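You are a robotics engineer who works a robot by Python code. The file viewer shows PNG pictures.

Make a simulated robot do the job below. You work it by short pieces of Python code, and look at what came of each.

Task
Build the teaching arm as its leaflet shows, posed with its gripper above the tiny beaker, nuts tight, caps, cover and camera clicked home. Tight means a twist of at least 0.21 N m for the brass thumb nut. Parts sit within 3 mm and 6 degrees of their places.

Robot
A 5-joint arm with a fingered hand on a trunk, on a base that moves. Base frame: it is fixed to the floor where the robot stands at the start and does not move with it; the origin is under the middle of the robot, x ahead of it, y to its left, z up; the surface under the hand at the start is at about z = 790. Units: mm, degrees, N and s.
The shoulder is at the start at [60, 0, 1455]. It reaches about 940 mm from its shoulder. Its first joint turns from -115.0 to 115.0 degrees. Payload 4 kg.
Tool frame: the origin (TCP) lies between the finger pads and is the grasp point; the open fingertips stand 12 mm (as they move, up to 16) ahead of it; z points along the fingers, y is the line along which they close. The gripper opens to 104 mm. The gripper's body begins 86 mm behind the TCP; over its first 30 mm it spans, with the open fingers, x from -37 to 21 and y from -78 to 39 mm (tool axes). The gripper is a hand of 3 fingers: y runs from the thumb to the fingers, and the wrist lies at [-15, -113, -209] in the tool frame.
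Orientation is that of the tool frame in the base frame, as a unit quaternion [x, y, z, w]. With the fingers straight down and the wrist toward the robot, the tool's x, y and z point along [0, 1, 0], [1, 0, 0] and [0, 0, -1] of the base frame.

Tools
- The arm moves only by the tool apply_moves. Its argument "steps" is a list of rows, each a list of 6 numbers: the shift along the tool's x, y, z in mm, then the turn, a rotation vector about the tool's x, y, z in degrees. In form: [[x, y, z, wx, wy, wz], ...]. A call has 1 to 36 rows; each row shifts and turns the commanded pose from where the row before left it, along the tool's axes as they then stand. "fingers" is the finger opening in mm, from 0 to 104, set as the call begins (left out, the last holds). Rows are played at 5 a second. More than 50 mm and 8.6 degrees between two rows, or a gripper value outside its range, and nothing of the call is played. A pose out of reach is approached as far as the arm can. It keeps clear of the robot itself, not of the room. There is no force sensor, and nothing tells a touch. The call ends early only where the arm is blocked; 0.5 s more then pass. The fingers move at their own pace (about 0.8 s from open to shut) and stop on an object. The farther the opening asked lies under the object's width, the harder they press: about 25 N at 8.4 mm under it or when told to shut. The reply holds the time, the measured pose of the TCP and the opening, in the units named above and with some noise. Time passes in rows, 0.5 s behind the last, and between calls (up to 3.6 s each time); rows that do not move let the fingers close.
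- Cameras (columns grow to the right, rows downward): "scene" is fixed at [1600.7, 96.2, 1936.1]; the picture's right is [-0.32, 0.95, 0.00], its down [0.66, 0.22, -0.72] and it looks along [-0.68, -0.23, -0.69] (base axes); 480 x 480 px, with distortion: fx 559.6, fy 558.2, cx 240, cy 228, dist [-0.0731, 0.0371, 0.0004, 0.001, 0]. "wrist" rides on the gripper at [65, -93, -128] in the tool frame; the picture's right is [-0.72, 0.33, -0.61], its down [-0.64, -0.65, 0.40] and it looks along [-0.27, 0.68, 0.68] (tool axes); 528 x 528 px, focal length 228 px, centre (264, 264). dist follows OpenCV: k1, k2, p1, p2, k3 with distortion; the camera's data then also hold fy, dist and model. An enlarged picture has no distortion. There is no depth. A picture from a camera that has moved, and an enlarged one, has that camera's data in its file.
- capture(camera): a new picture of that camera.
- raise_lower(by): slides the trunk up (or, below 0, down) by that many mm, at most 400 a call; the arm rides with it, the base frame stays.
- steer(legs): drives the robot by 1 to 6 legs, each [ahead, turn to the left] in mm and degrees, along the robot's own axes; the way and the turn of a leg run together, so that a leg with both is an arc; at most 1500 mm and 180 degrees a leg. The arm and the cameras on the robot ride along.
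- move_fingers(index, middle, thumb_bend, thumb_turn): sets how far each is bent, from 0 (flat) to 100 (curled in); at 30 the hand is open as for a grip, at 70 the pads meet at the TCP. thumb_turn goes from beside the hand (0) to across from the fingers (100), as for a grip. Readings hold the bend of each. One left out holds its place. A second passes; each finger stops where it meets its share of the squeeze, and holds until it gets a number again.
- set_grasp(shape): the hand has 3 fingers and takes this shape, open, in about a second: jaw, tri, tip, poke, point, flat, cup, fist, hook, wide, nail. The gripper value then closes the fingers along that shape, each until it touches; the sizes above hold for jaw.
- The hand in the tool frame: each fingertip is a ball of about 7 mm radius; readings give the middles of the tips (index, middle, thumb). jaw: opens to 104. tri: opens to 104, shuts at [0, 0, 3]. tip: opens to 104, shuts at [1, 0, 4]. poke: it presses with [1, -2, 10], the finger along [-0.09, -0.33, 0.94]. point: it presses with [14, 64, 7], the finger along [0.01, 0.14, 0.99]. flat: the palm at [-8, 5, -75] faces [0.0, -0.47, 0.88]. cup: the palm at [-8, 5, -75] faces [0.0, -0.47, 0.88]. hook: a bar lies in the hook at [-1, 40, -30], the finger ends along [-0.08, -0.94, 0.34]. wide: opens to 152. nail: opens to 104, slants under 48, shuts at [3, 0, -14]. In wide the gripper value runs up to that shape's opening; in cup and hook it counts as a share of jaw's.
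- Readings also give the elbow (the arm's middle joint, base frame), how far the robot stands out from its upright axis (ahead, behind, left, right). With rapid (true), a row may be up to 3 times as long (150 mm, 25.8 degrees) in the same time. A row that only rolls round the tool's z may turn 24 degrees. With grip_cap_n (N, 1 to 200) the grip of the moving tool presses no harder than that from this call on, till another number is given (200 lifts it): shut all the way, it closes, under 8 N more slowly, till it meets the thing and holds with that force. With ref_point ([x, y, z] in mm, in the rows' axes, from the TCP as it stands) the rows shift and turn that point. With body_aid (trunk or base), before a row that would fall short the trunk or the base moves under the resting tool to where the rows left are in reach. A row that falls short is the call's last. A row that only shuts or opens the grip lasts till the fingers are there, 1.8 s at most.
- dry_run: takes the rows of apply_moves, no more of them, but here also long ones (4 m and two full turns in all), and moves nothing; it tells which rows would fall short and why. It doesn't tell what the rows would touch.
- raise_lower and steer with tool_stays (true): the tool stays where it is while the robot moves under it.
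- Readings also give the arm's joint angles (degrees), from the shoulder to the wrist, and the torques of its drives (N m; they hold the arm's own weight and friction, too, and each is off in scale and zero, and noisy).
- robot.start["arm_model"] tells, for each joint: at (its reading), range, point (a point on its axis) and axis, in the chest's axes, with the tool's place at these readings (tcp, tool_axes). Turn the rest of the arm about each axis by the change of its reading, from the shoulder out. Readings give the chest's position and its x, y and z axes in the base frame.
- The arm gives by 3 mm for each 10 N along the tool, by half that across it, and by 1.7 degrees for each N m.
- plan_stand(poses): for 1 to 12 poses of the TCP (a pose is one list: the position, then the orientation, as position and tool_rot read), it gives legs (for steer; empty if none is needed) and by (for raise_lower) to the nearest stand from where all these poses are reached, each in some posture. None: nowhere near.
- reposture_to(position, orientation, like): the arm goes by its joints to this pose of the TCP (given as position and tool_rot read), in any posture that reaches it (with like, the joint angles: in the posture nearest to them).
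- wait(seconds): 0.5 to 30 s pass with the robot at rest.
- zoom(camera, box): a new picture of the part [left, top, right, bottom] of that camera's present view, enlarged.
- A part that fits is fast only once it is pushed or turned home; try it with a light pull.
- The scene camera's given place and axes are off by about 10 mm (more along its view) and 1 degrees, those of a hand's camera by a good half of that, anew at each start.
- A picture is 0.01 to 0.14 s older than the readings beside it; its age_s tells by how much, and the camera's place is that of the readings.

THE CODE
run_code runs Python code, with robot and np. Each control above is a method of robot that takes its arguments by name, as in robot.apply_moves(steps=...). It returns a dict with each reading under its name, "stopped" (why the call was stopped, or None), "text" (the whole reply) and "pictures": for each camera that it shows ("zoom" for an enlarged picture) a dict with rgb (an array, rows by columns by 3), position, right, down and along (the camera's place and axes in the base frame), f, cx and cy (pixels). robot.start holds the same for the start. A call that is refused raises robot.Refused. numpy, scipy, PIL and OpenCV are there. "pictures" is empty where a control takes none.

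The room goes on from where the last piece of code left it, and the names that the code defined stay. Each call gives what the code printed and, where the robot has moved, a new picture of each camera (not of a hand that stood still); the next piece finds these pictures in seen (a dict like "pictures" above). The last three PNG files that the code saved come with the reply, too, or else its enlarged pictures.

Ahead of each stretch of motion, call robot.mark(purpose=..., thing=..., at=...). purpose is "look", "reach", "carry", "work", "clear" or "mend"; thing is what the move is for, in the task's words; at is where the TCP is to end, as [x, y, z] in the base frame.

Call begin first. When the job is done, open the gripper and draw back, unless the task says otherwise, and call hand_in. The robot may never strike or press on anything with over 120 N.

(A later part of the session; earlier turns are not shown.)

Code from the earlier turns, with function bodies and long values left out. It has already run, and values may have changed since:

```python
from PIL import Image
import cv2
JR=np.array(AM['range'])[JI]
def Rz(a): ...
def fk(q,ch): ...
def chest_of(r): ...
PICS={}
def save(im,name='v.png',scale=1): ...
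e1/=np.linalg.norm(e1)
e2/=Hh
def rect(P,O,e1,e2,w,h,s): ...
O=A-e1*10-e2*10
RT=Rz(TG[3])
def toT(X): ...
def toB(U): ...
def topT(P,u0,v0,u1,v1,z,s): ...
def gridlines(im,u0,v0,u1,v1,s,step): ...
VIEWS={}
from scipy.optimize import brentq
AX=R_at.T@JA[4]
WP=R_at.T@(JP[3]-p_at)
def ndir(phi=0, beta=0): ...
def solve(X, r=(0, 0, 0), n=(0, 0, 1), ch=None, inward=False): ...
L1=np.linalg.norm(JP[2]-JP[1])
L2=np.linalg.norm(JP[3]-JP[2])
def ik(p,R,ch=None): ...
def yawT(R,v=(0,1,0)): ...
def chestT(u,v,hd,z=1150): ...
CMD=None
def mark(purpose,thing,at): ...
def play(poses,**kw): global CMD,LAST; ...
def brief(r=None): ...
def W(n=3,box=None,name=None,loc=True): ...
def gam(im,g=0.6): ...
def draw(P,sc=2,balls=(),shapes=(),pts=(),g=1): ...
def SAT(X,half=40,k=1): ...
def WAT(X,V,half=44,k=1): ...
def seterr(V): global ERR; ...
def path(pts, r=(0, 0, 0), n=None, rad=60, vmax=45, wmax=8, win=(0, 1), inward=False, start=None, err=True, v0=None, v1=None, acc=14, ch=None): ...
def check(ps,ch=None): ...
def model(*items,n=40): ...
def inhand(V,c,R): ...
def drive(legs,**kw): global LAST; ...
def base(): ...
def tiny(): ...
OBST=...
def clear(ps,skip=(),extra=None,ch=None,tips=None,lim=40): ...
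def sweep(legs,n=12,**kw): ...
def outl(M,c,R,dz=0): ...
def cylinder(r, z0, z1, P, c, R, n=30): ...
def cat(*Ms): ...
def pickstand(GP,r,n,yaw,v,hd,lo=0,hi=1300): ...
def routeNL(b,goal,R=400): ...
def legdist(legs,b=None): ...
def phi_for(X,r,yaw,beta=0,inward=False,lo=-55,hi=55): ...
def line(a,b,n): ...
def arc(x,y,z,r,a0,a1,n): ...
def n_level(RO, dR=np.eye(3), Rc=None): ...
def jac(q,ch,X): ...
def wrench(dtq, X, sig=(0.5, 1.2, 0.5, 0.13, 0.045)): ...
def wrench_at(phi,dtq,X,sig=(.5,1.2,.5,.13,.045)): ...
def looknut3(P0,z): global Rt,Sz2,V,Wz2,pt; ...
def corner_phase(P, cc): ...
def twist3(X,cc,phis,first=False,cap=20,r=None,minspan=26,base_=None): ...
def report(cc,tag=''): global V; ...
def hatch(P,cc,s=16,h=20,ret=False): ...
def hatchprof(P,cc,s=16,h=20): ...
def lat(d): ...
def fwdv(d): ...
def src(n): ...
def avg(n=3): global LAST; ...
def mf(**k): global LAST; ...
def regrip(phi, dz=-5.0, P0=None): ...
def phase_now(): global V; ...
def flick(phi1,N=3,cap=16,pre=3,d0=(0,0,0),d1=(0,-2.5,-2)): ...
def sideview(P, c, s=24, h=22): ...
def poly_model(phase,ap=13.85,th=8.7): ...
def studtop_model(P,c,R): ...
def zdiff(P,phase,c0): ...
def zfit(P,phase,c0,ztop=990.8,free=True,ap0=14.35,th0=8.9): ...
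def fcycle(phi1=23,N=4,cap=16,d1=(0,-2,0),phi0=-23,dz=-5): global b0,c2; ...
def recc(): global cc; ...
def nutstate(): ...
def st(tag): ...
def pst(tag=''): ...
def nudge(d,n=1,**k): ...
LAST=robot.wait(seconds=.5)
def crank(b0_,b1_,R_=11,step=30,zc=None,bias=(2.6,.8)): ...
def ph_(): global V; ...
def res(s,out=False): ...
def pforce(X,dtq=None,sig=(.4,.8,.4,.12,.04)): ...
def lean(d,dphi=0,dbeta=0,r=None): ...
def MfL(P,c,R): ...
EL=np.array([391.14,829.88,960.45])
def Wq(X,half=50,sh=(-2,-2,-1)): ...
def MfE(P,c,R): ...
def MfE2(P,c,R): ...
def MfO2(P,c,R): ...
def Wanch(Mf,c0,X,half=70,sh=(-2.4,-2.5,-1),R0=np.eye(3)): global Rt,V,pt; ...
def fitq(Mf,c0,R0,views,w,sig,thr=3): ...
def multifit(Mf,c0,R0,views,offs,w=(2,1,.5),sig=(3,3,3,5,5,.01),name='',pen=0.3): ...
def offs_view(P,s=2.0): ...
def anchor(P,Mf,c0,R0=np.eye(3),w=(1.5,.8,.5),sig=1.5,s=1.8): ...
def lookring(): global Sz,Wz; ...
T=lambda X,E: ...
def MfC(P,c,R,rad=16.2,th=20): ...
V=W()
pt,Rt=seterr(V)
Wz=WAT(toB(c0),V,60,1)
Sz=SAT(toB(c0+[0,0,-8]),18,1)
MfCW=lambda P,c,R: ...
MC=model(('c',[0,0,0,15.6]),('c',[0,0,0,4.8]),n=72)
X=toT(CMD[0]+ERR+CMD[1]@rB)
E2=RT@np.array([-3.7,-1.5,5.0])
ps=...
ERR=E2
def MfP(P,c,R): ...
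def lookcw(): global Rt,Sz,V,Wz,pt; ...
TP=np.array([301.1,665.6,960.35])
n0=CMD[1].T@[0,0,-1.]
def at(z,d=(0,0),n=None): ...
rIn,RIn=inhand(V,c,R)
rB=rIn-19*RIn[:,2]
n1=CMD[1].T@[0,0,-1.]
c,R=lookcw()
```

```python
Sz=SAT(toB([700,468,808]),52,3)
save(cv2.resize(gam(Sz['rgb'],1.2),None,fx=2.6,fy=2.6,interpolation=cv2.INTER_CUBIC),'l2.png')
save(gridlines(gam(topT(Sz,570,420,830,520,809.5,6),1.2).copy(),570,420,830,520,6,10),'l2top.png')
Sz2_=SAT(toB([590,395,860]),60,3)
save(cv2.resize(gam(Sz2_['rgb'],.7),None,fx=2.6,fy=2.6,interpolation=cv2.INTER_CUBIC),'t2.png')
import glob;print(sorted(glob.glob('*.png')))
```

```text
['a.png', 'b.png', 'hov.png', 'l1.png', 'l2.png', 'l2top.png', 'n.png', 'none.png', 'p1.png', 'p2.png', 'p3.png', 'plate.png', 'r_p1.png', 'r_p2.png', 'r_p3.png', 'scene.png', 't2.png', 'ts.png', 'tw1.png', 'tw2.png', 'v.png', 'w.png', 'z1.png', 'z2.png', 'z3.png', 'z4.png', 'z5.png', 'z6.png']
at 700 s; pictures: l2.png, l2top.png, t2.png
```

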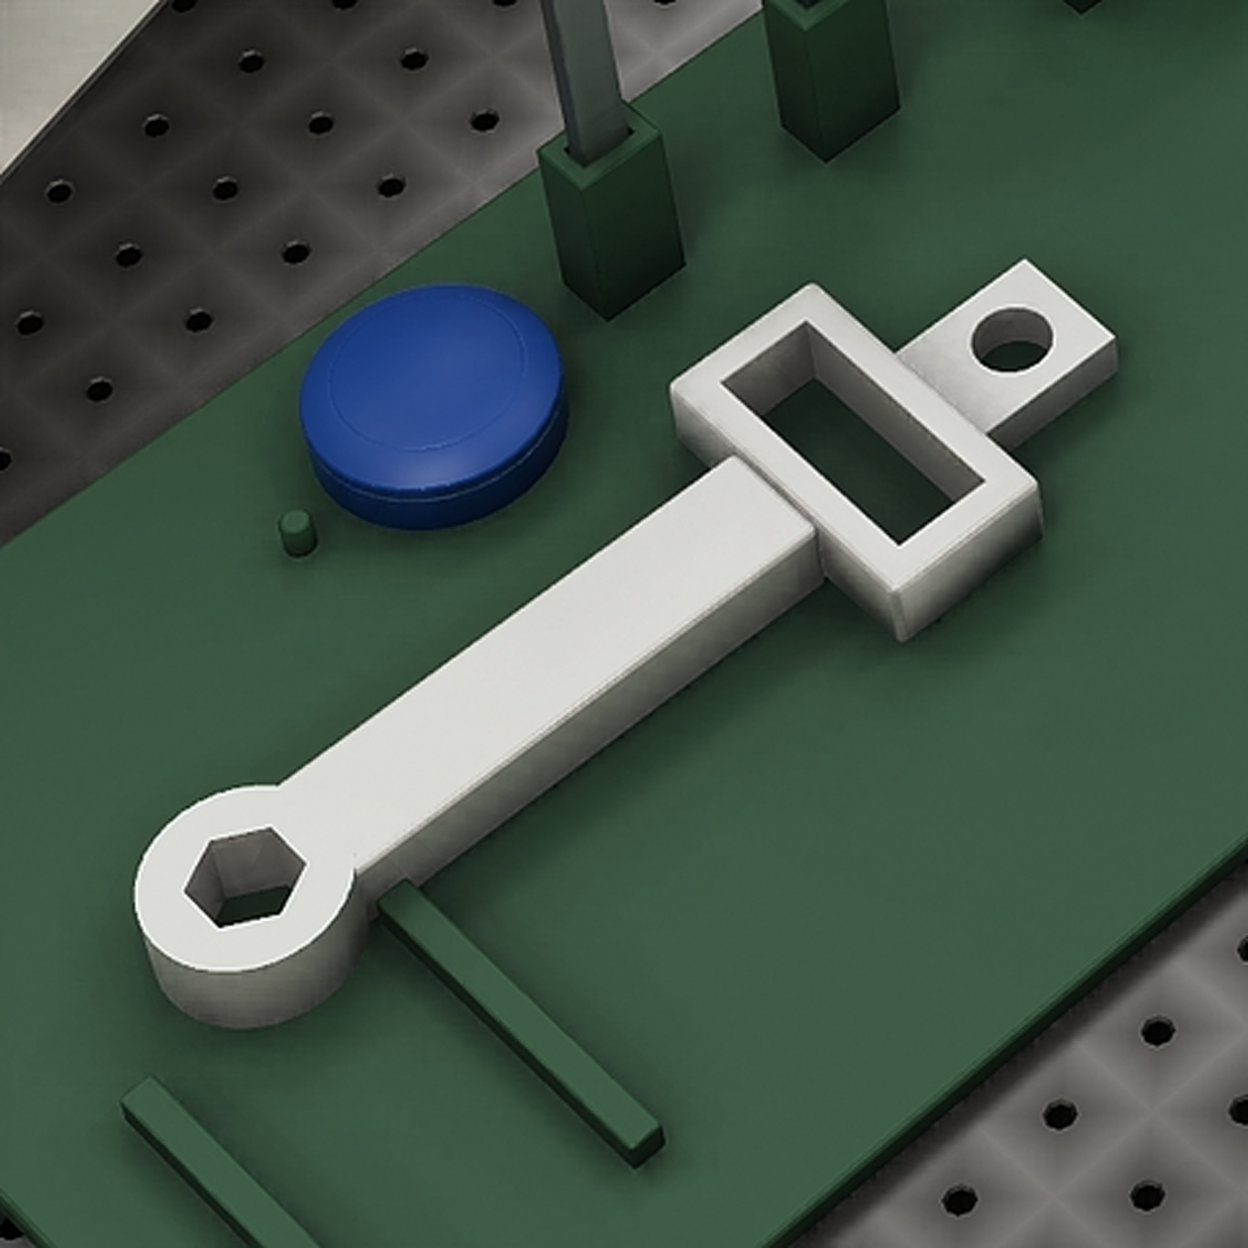

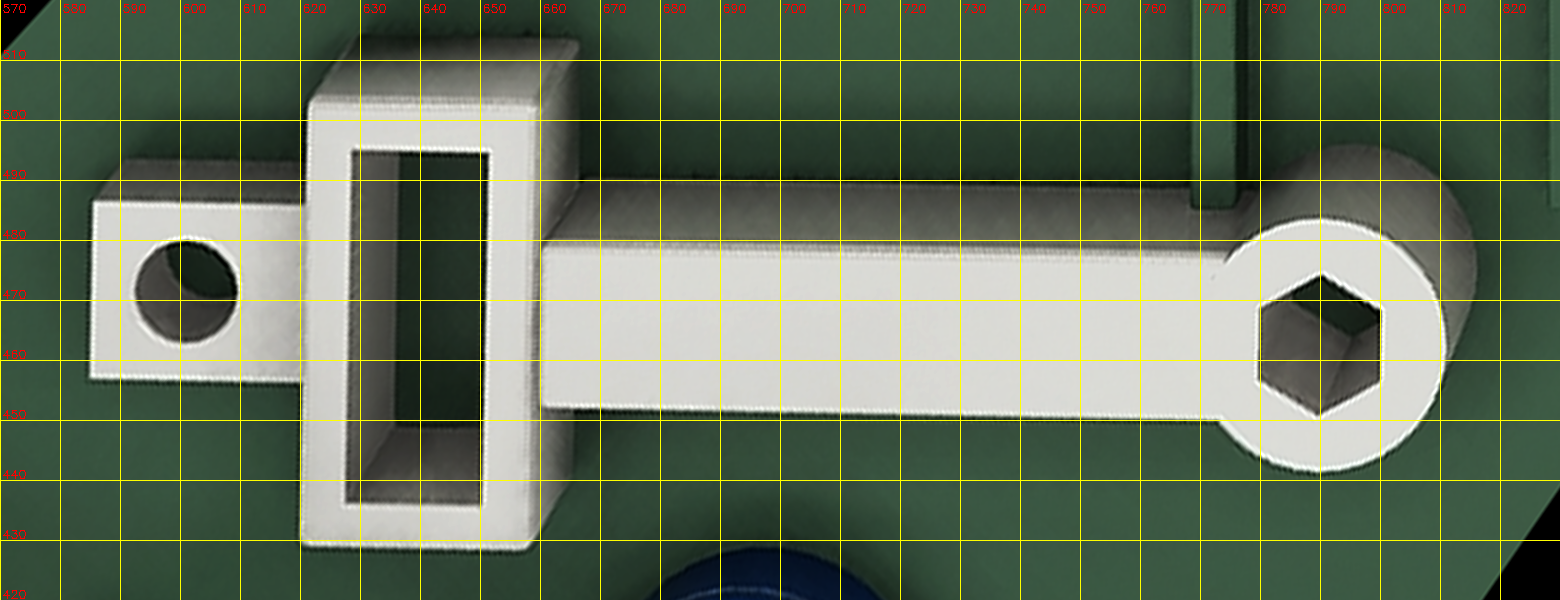

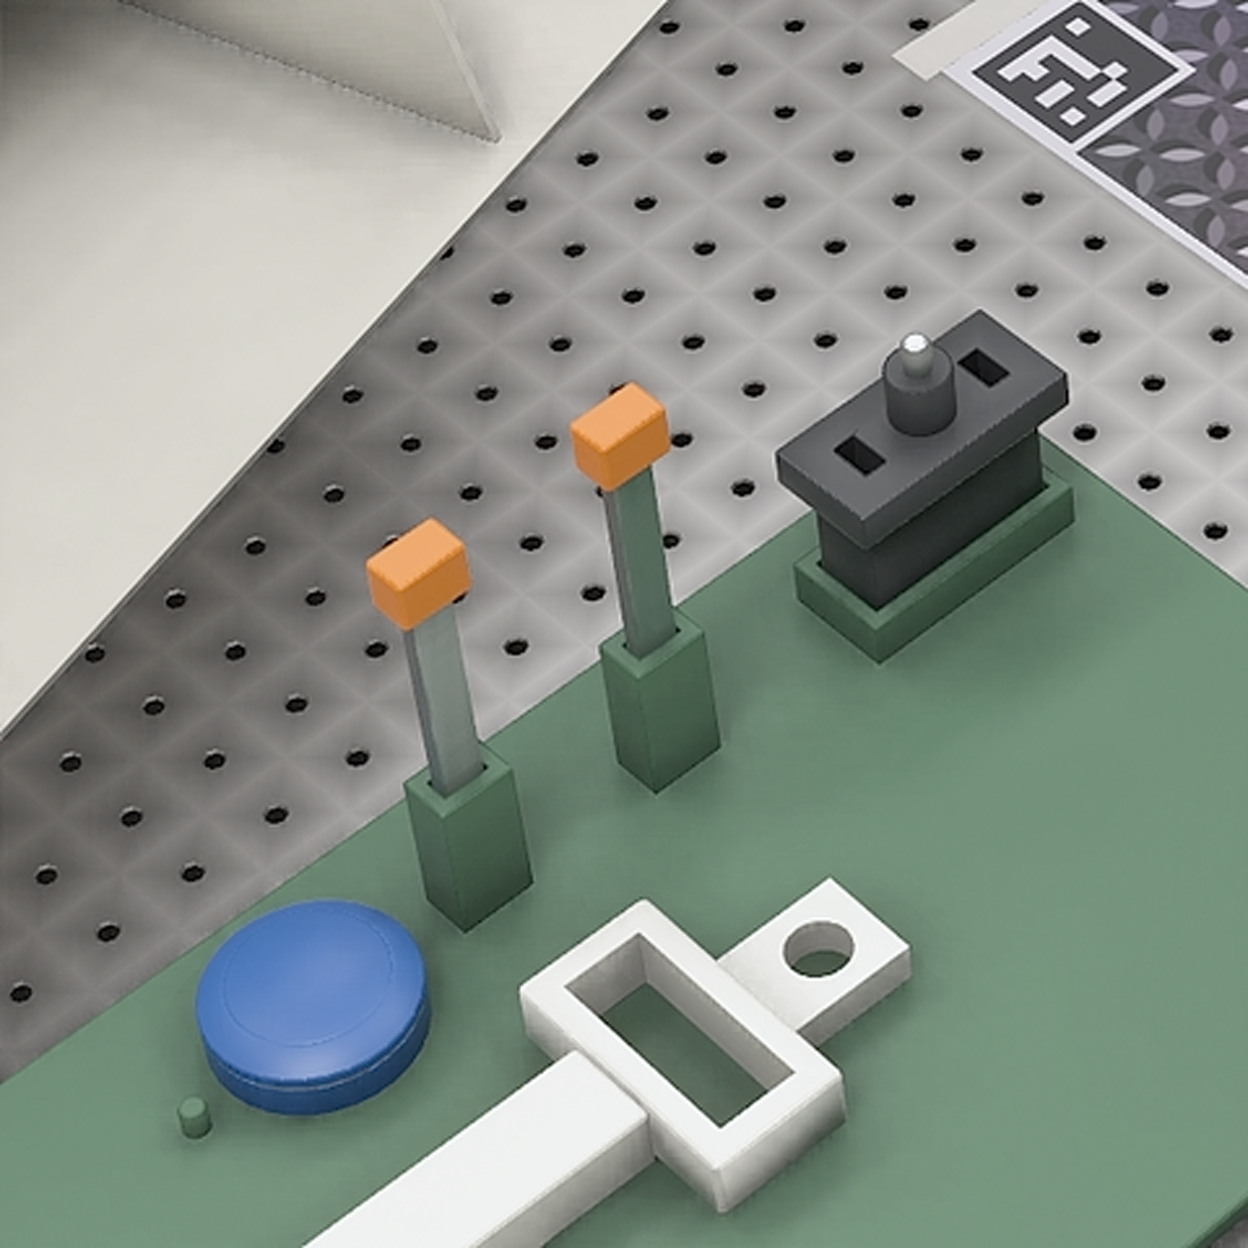

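```python
import os;print(os.getcwd())
for n in ['r_p2.png','r_p3.png']:
    im=np.array(Image.open(n));print(im.shape);save(im,'c_'+n)
```

```text
/workdir/runs/start0
(625, 1500, 3)
(845, 845, 3)
at 700 s; pictures: c_r_p2.png, c_r_p3.png
```

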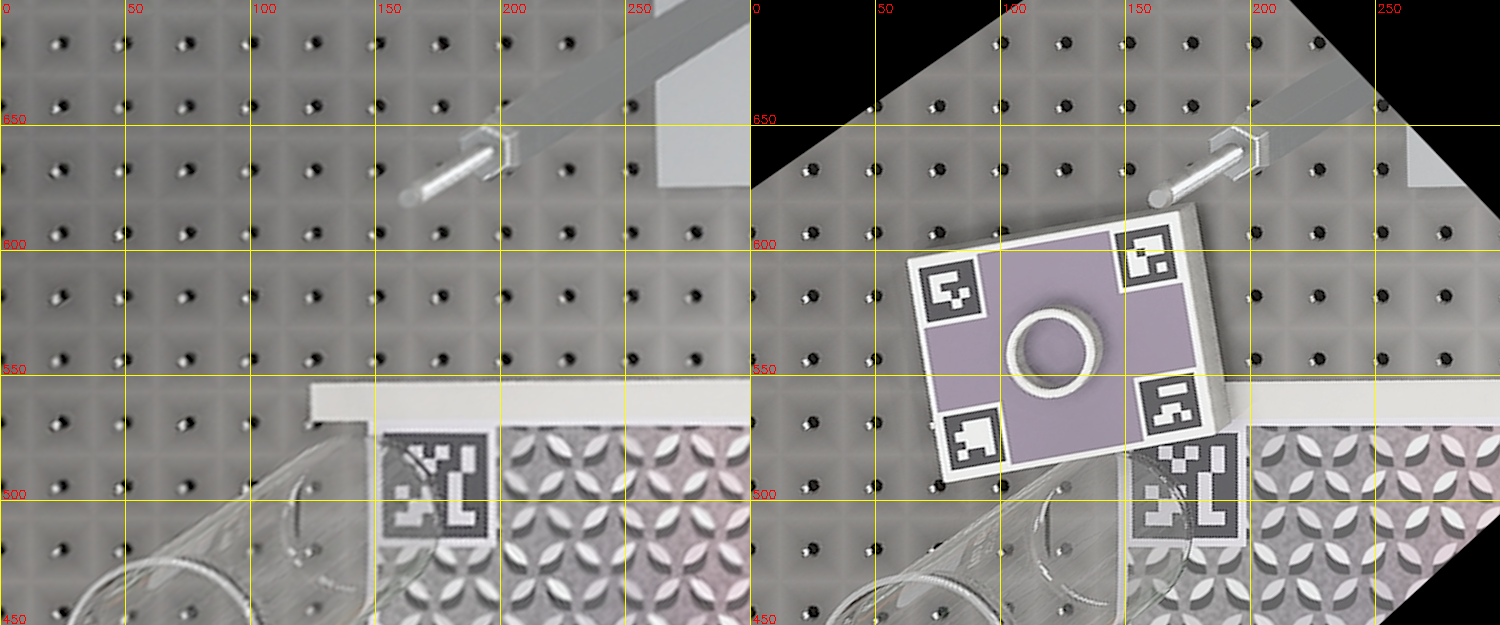

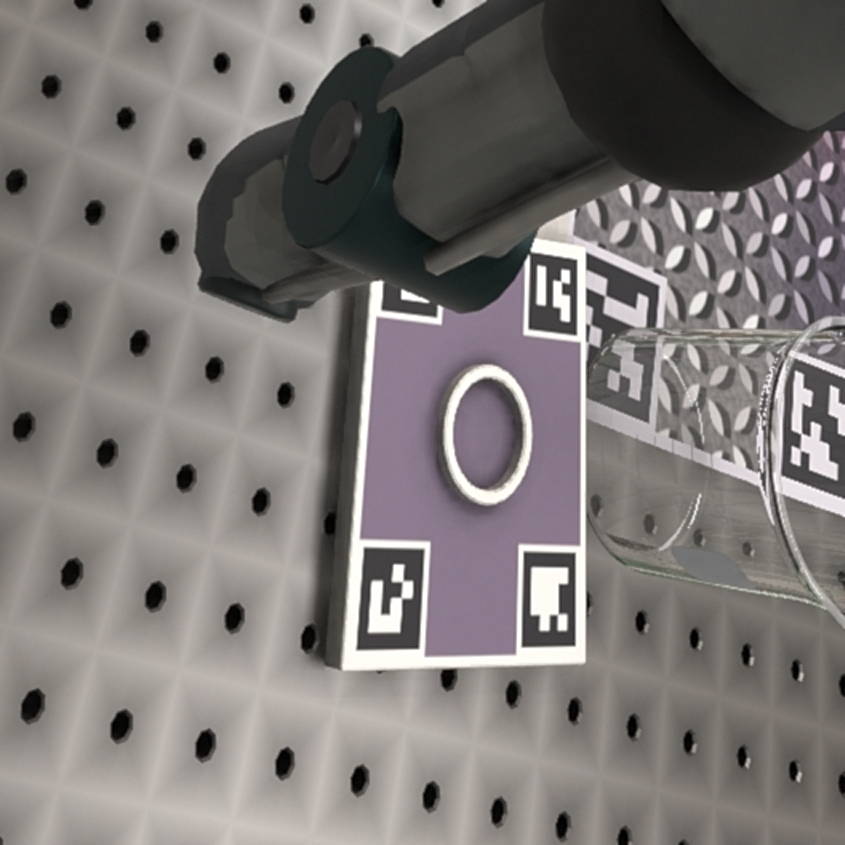

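```python
print(list(PICS.keys()),list(VIEWS.keys()),glob.glob('*.pkl'))
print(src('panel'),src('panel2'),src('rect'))
for n in ['z1.png','z2.png','z3.png','z4.png','z5.png','z6.png','p1.png','p2.png','p3.png','w.png','ts.png']: print(n,Image.open(n).size)
ims=[cv2.resize(np.array(Image.open(n).convert('RGB')),(380,300)) for n in ['z1.png','z2.png','z3.png','z4.png','z5.png','z6.png','p1.png','p2.png','p3.png','w.png','ts.png','r_p1.png']]
save(np.vstack([np.hstack(ims[i:i+4]) for i in (0,4,8)]))
```

```text
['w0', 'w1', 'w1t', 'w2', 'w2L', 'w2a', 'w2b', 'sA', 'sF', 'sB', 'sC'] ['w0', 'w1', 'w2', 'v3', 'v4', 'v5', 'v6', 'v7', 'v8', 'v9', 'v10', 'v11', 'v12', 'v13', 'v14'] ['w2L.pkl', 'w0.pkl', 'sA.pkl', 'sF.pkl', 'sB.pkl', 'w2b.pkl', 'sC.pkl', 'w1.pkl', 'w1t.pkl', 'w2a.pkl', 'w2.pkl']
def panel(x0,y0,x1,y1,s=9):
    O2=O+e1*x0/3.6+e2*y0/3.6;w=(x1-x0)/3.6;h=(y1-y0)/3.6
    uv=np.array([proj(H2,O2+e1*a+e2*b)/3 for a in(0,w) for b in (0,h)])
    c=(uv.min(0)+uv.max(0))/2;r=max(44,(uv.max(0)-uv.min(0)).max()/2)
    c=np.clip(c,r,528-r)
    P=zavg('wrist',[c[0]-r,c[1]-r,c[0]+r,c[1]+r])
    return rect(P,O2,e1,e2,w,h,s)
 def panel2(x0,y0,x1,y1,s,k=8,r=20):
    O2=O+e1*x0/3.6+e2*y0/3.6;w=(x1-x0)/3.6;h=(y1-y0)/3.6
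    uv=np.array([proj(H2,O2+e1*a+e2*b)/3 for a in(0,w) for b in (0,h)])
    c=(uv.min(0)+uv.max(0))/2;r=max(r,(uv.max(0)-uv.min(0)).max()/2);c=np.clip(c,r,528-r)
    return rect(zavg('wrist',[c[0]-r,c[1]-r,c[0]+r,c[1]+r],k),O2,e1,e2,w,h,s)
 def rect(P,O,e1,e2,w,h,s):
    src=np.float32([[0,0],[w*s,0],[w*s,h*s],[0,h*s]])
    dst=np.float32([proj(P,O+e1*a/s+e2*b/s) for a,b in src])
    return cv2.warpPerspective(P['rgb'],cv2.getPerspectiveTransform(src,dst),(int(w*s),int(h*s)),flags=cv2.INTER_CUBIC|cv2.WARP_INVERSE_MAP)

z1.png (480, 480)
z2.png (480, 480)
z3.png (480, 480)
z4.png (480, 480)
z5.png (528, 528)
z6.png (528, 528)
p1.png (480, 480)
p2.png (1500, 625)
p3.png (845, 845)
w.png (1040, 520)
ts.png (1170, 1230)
at 700 s; pictures: v.png
```

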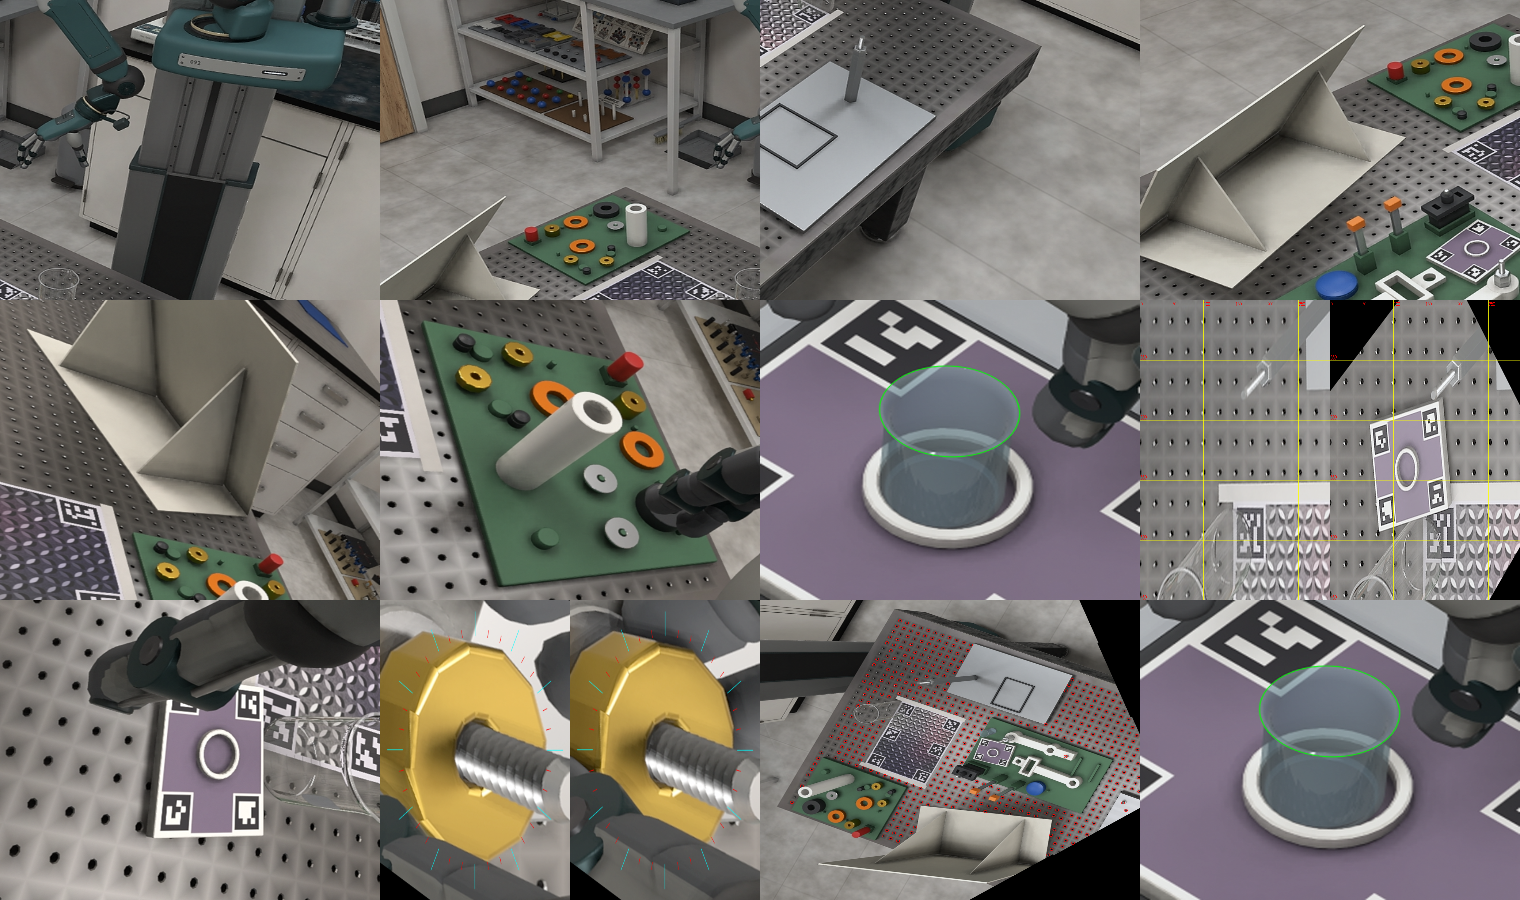

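```python
P=PICS['w2L'];print(P['rgb'].shape)
try:
    im=rect(P,O,e1,e2,420,300,3.6);save(im,'leaf.png')
except Exception as e:
    print(e);save(P['rgb'],'leaf.png')
save(P['rgb'],'leaf0.png',)
```

```text
(1584, 1056, 3)
at 700 s; pictures: leaf.png, leaf0.png
```

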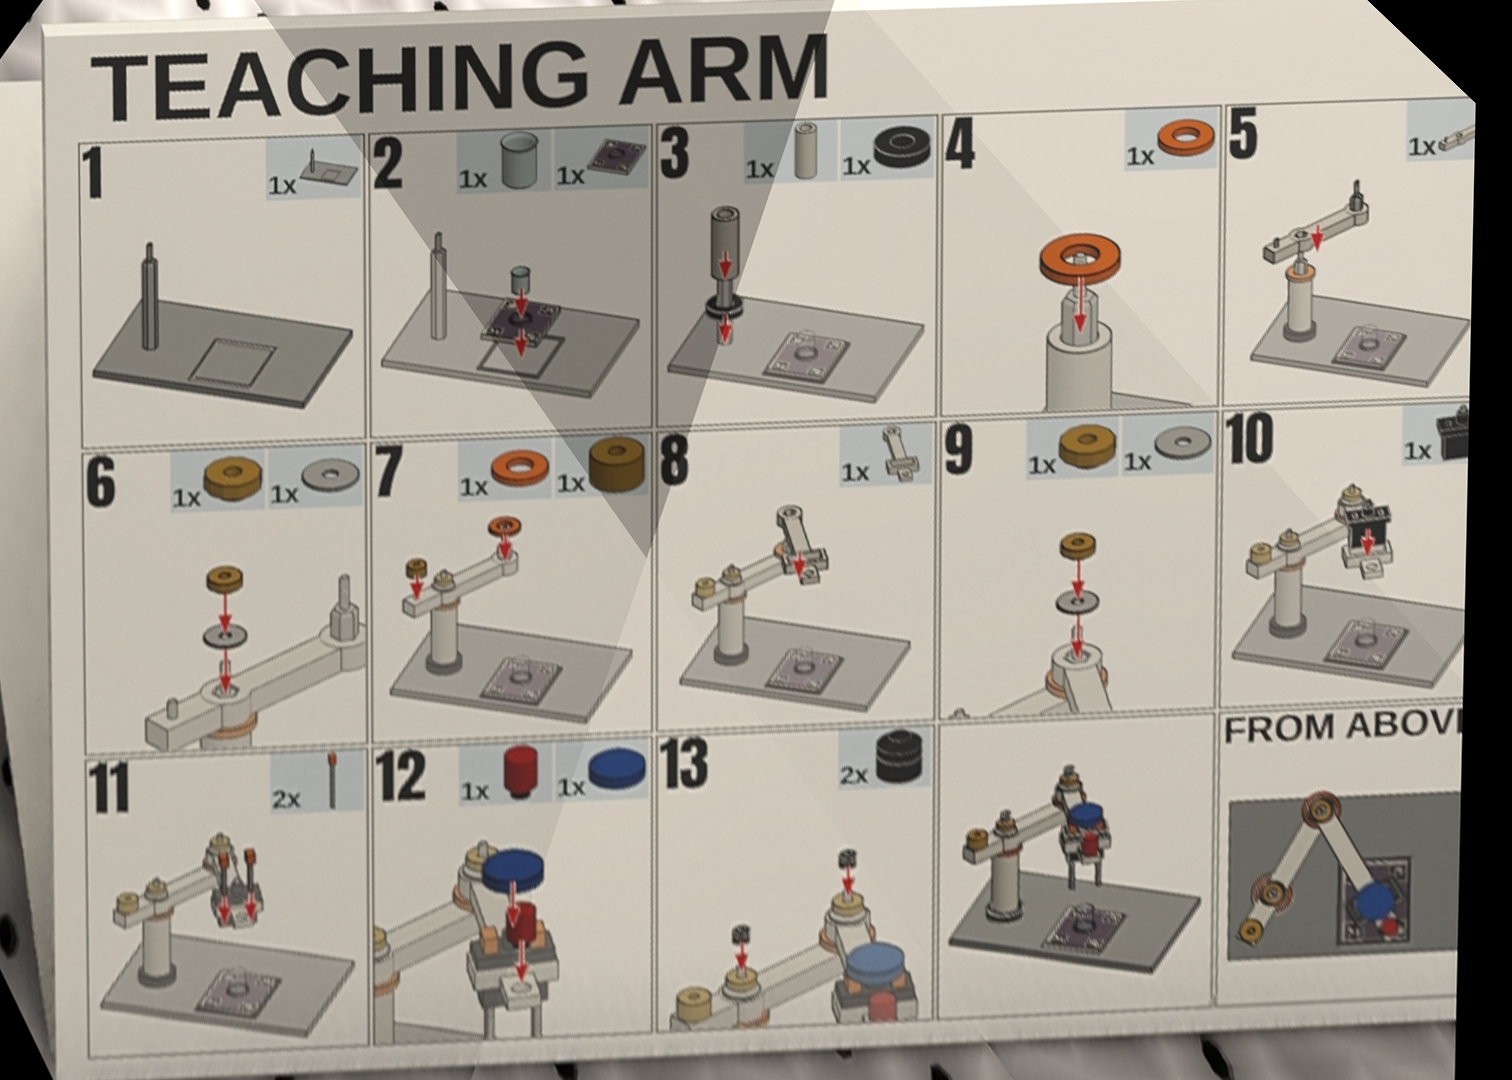

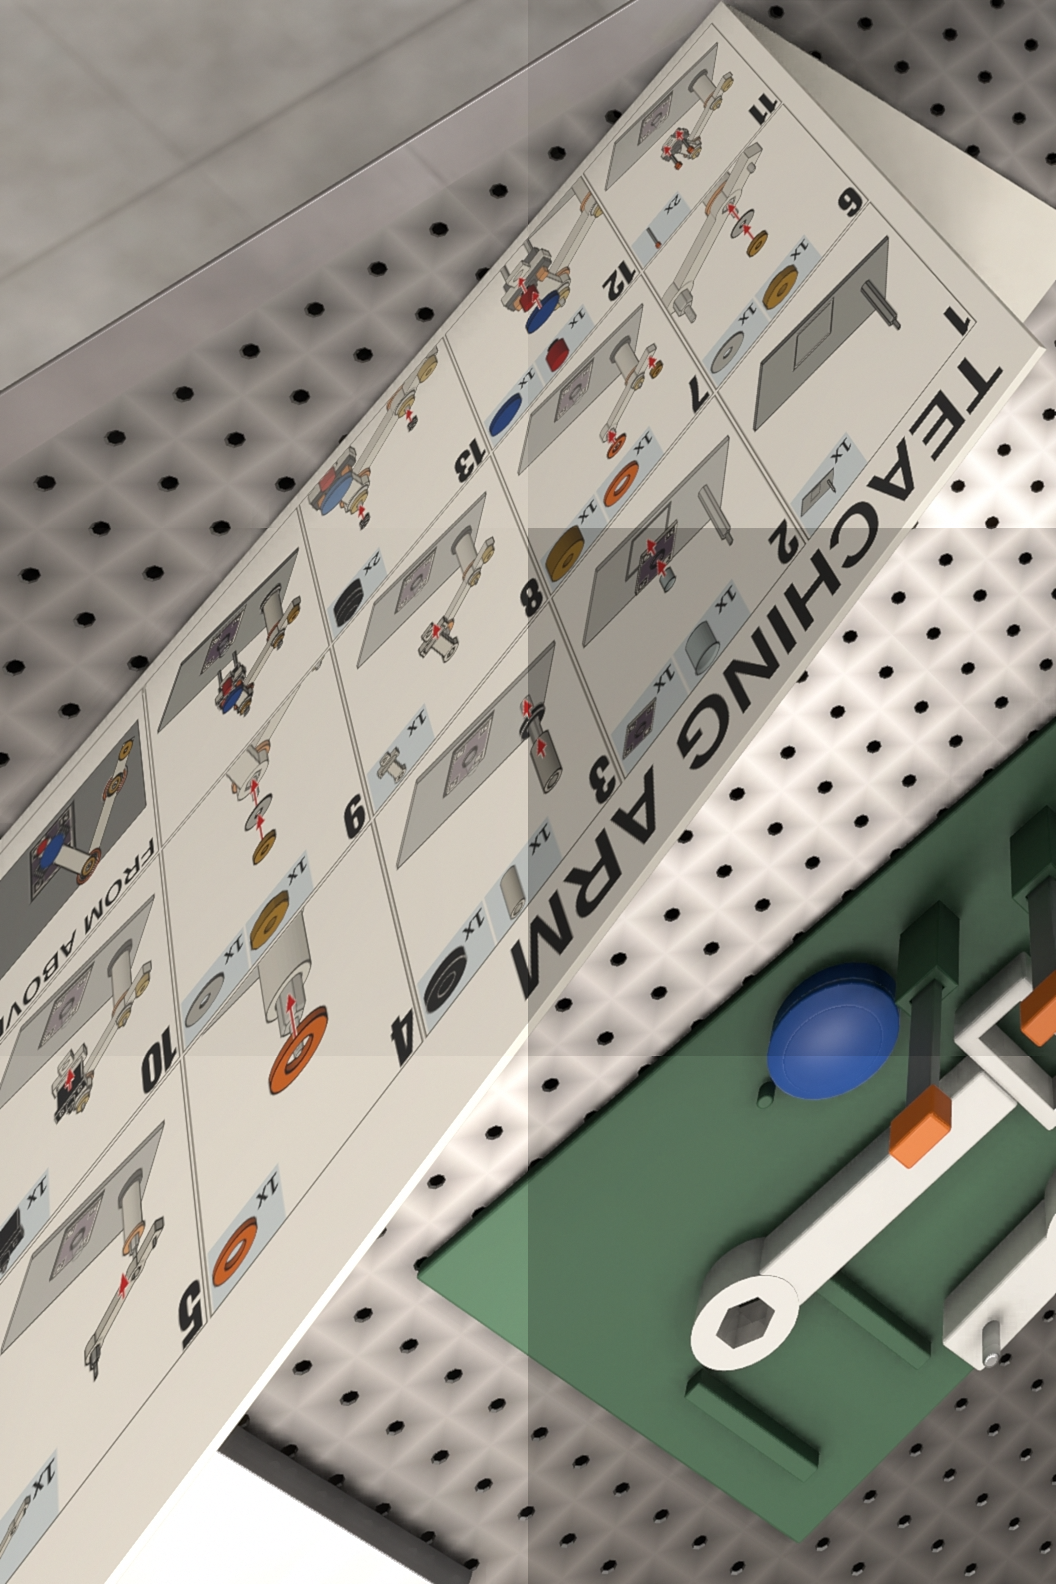

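```python
H2=np.array([791.13,467.71,817.6]);Y2=178.83;YP=2.32
GP=H2+Rz(Y2)@[88,0,-10.3];rG=np.array([-2.4,-.5,3.6])
OBST['cw']=(*TP[:2],960,980,16)
for phi in (-4,-5.5,-7):
    u0,q=pickstand(GP,rG,ndir(phi),Y2-270,1170,0);print(phi,'pick base u',u0,q)
    GQ=EL+Rz(YP-60)@[88,0,8.3+10.3]
    def f(v): return yawT(solve(toB(GQ),rG,ndir(phi),chestT(-245,v,45))[1])-(YP-60+90)
    v0=brentq(f,100,700);c_=chestT(-245,v0,45);print('   place base v',v0,ik(*solve(toB(GQ),rG,ndir(phi),c_),c_))
goal=np.array([pickstand(GP,rG,ndir(-5.5),Y2-270,1170,0)[0],1170,0]);legs=routeNL(base(),goal);print(legs);legdist(legs)
c_=chestT(*goal);qc=ik(*solve(toB([GP[0]+15,600,1085]),rG,ndir(-5.5),c_),c_);print(qc,toT(fk(qc,chest_of(LAST))[0]))
```

```text
-4 pick base u 714.0742156292189 [96.46 65.51 72.02  5.29 -6.63]
   place base v 376.7003364550994 [17.97 50.4  69.68 22.73 -6.63]
-5.5 pick base u 740.1166173254256 [98.42 65.93 71.11  5.61 -9.09]
   place base v 405.88027383029277 [19.93 48.05 74.11 20.49 -9.09]
-7 pick base u 766.1390861677535 [100.36  66.48  69.95   6.   -11.53]
   place base v 433.840837974177 [ 21.87  46.04  77.91  18.49 -11.53]
[[0, np.float64(48.407256439518626)], [np.float64(240.64483746376936), 0], [np.float64(628.3185307179587), np.float64(-90.0)], [np.float64(618.7769645990523), 0]]
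min dist to leg 347, to table edge 212
[ 98.84  18.81 104.1   19.74  -9.09] [  82.38   90.08 1088.97]
at 700 s; pictures: none, as the robot has not moved
```

```python
goal=np.array([pickstand(GP,rG,ndir(-6),Y2-270,1170,0)[0],1170,0]);c_=chestT(*goal)
qc=ik(*solve(toB([GP[0]+15,600,1085]),rG,ndir(-6),c_),c_);pc,Rc=fk(qc,chest_of(LAST))
X=toT(CMD[0]+CMD[1]@rG)
ps=path([X+[0,0,55],[265,480,1070],toT(pc+Rc@rG)],r=rG,n=ndir(-6),win=(.1,1),rad=50,vmax=49,err=False)
clear(ps,lim=30,tips=[[6,32,3.6],[-11,32,3.6],[0,-33,3]]);check(ps)
mark('clear','counterweight',pc)
play([CMD]*2+ps,fingers=48);brief()
legs=routeNL(base(),goal);legdist(legs);print(legs)
if sweep(legs)>30:
    mark('reach','link 2',toB(GP));drive(legs)
brief();tiny()
```

```text
clear {'post': (18, 0, 10), 'stud': (21, 0, 13), 'ring': (27, 0, 10), 'w1': (9, 0, 10), 'L1_-60': (14, 0, 11), 'L1_-45': (7, 0, 10), 'L1_-30': (4, 0, 10), 'L1_-15': (7, 0, 10), 'L1_0': (15, 0, 10), 'L1_15': (27, 0, 10), 'L1hub': (10, 0, 10), 'L1pin': (20, 0, 11), 'cw': (8, 1, 11)}
rows 18 q range [ 32.37   7.42 103.86   4.41  -9.91] [ 99.64  27.36 121.17  19.74  -0.18] ok
t 705 T [  73.41   84.47 1091.5 ] gap 47.7 q [ 99.9  18.4 104.1  20.1 -10. ] yawT -50.5 tips [[6.7, 30.5, 3.9], [-10.5, 32.0, 3.8], [0.1, -32.4, 3.0]] bend [52.0, 51.0, 52.0, 100.0]
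   meas-cmd (T) [-2.49  0.11  2.56] rot [ 0.02  0.04 -0.14] tq [ -0.07 -21.22  -5.64  -0.69  -0.04]
min dist to leg 347, to table edge 212
[[0, np.float64(48.407256439518626)], [np.float64(240.64483746376936), 0], [np.float64(628.3185307179587), np.float64(-90.0)], [np.float64(627.4542260443271), 0]]
sweep clearance 91 at [-278.66  726.25   90.  ] end [ 748.79 1170.      0.  ]
base [ 748.55 1204.16    1.19] stopped None
t 717 T [ 728.96  638.92 1090.9 ] gap 47.7 q [100.   18.3 104.3  19.9 -10.1] yawT -90.5 tips [[6.7, 30.5, 3.9], [-10.5, 32.0, 3.8], [0.1, -32.4, 3.0]] bend [52.0, 51.0, 52.0, 100.0]
   meas-cmd (T) [0. 0. 0.] rot [0. 0. 0.] tq [ -0.23 -21.2   -5.95  -0.62   0.02]
at 717 s; pictures: scene, wrist, none.png
```

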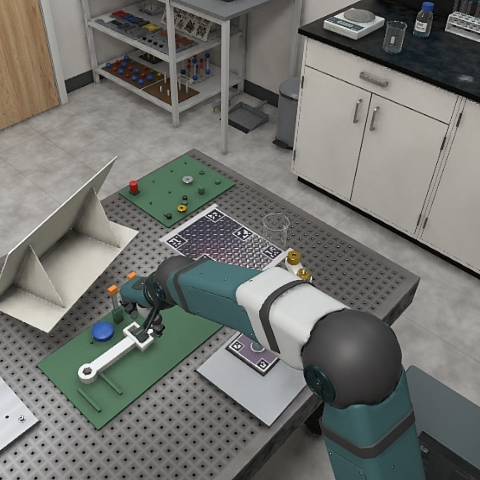

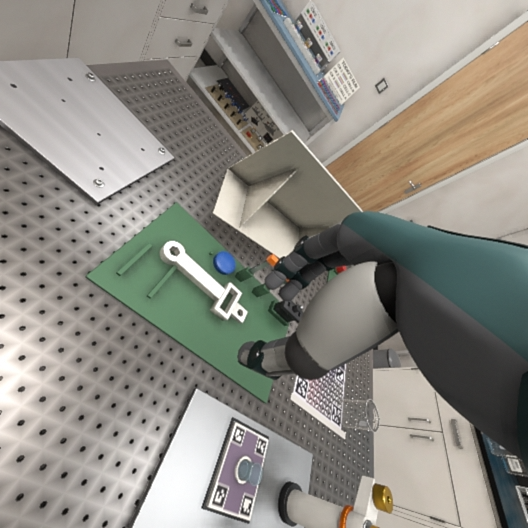

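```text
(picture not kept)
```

```python
V=W(name='v20');pt,Rt=seterr(V)
def link2_model(P,c,R):
    o=R.T@(toT(P['position'])-c);a=np.degrees(np.arctan2(o[1],o[0]));s=1 if o[1]>0 else -1
    hexe=[line(Rz(60*k)@[10.1,-4.6,0],Rz(60*k)@[10.1,4.6,0],5) for k in range(6)]
    return cat(arc(0,0,-.1,21,48,312,60),*hexe,line([22,-s*13.6,-.4],[126,-s*13.6,-.4],50),line([22,s*13.6,-20.4],[126,s*13.6,-20.4],50),
               line([138.6,-27,ZF],[138.6,27,ZF],20),line([162.4,-27,ZF],[162.4,27,ZF],20),line([140,29.2,ZF],[161,29.2,ZF],10),line([140,-29.2,ZF],[161,-29.2,ZF],10),
               arc(191.2,0,-8.1,8.45,0,350,24),line([206.7,-13,-8.1],[206.7,13,-8.1],10),line([176,-s*14.7,-8.1],[205,-s*14.7,-8.1],12))
def L2outl(c,R):
    L=[arc(0,0,0,21,0,360,72)[0],np.array([Rz(60*k+30)@[11.66,0,0] for k in range(6)]),np.array([[16,13.7,0],[130,13.7,0],[130,-13.7,0],[16,-13.7,0]]),
       np.array([[138.6,29.2,ZF],[162.4,29.2,ZF],[162.4,-29.2,ZF],[138.6,-29.2,ZF]]),arc(191.2,0,-8.1,8.45,0,360,36)[0]]
    return [('x',toB(c+X@R.T)) for X in L]
Wz=WAT(toB(H2+Rz(Y2)@[95,0,-8]),V,62,2);Sz=SAT(toB([700,468,808]),52,2)
for ZF in (0,-1,-2,-3,-4):
    print(ZF,fitq(link2_model,H2,Rz(Y2),[Wz,Sz],(1.5,1,.5),(2,2,1,.3,.3,1))[::2])
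ZF=-2;c,R=multifit(link2_model,H2,Rz(Y2),[Wz,Sz],[[0,0,0]],w=(1.5,1,.5),sig=(2,2,1,.3,.3,1),name='link2')
save(np.hstack([draw(Wz,1.5,(),L2outl(c,R),g=1)[:790,:790],draw(Sz,1.65,(),L2outl(c,R),g=1)[:790,:790]]))
print(phi_for(GP,rG,Y2-270))
```

```text
locate n 167 rms 0.22 shift(T) [-0.76 -0.23 -1.2 ] rot [-0.01  0.15  0.03]
true T [ 727.26  637.48 1091.47] ERR(T) [-1.7  -1.44  0.57] rot err(T) [-0.07 -0.19 -0.01]
0 (array([792.24, 468.03, 817.78]), 314)
-1 (array([792.23, 468.05, 817.92]), 274)
-2 (array([792.23, 468.19, 818.11]), 323)
-3 (array([792.23, 468.22, 818.15]), 309)
-4 (array([792.24, 468.14, 818.02]), 311)
link2 c [792.23 468.19 818.11] yaw 178.59 tilt [ 0.1  -0.64] inl 323 / 400 all [323]
-5.481645701489292
at 717 s; pictures: v.png
```

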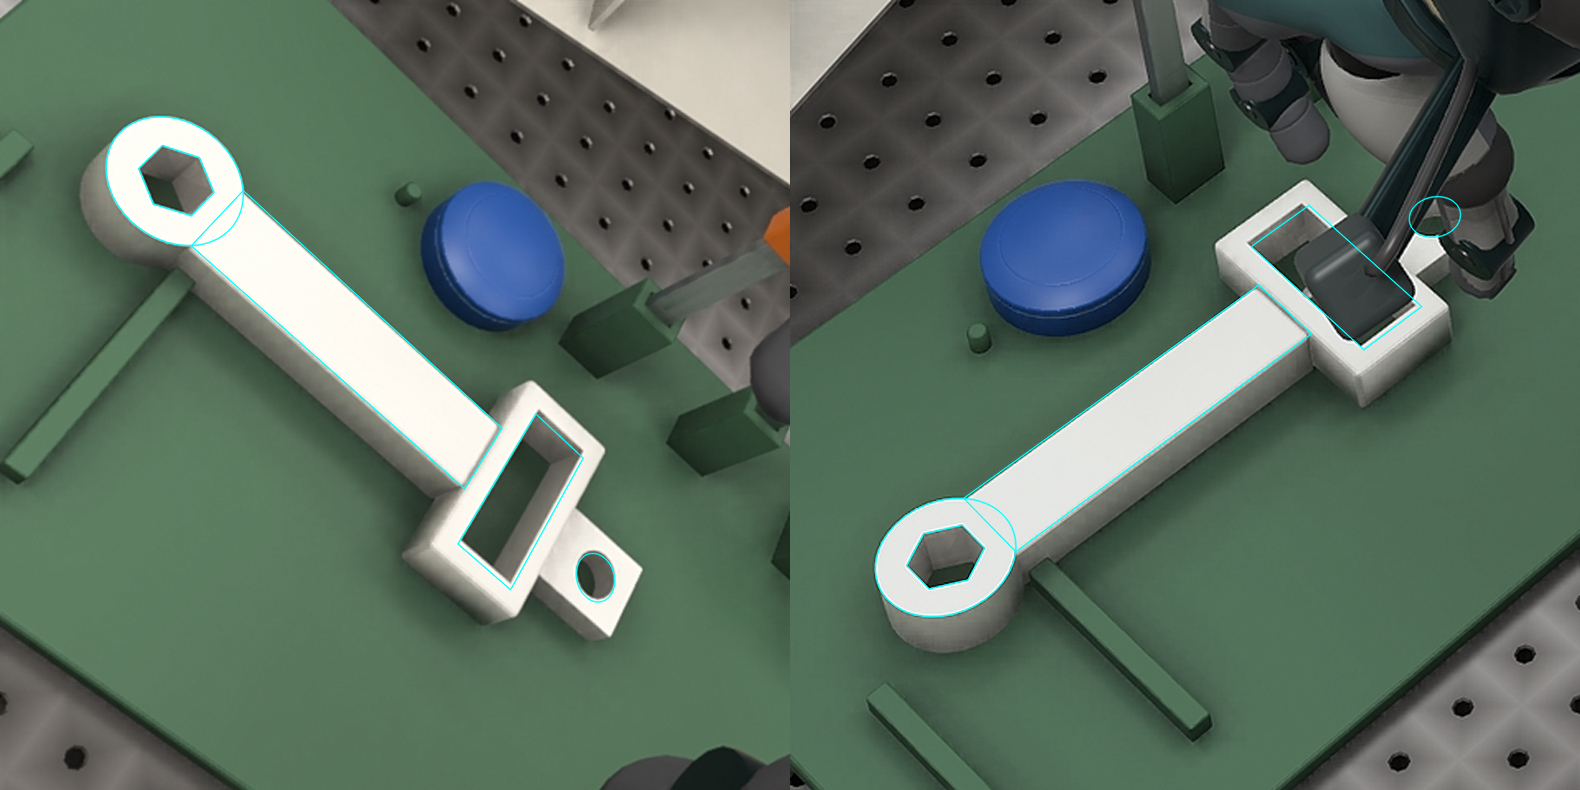

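```python
H2=np.array([792.2,468.15,817.9]);Y2=178.62;GP=H2+Rz(Y2)@[88,0,-10.0]
OBST['cover']=(693,395,797,818,28)
ph2=phi_for(GP,rG,Y2-270);print(ph2)
ps=path([GP+[0,25,120],GP+[0,0,42]],r=rG,n=ndir(ph2),rad=50,vmax=48)
clear(ps,lim=35);check(ps)
mark('reach','link 2',toB(GP))
play(ps,fingers=42);brief()
V=W(name='v21');pt,Rt=seterr(V);Sz=SAT(toB([700,468,808]),52,2)
c,R=multifit(link2_model,H2,Rz(Y2),[V,Sz],[[0,0,0]],w=(1.5,1,.5),sig=(2,2,1,.3,.3,1),name='link2')
save(draw(V,1,[(pt+Rt@np.array(t),7) for t in LAST['fingertips']],L2outl(c,R),g=1)[300:1400,200:1400])
```

```text
-5.27732352987881
clear {'l2b': (31, 11, 11), 'cover': (27, 11, 11)}
rows 11 q range [ 99.71  18.33  60.79  15.1  -10.21] [100.02  66.77 104.25  19.95  -8.73] ok
t 719 T [708.74 472.08 854.7 ] gap 42.8 q [99.6 66.6 61.  15.1 -8.5] yawT -91.5 tips [[5.9, 27.7, 4.6], [-11.6, 28.2, 4.0], [0.0, -28.9, 3.3]] bend [54.0, 54.0, 54.0, 100.0]
   meas-cmd (T) [0.1  0.94 2.  ] rot [ 0.14 -0.09 -0.08] tq [ -0.79 -33.76  -4.98  -0.67  -0.06]
locate n 23 rms 0.38 shift(T) [-2.57 -0.57  1.58] rot [ 0.   -0.25 -0.12]
true T [707.29 470.45 855.77] ERR(T) [-1.34 -0.69  3.07] rot err(T) [ 0.18 -0.31  0.1 ]
link2 c [791.81 467.13 816.67] yaw 178.49 tilt [ 0.45 -0.42] inl 257 / 342 all [257]
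at 719 s; pictures: scene, wrist, v.png
```

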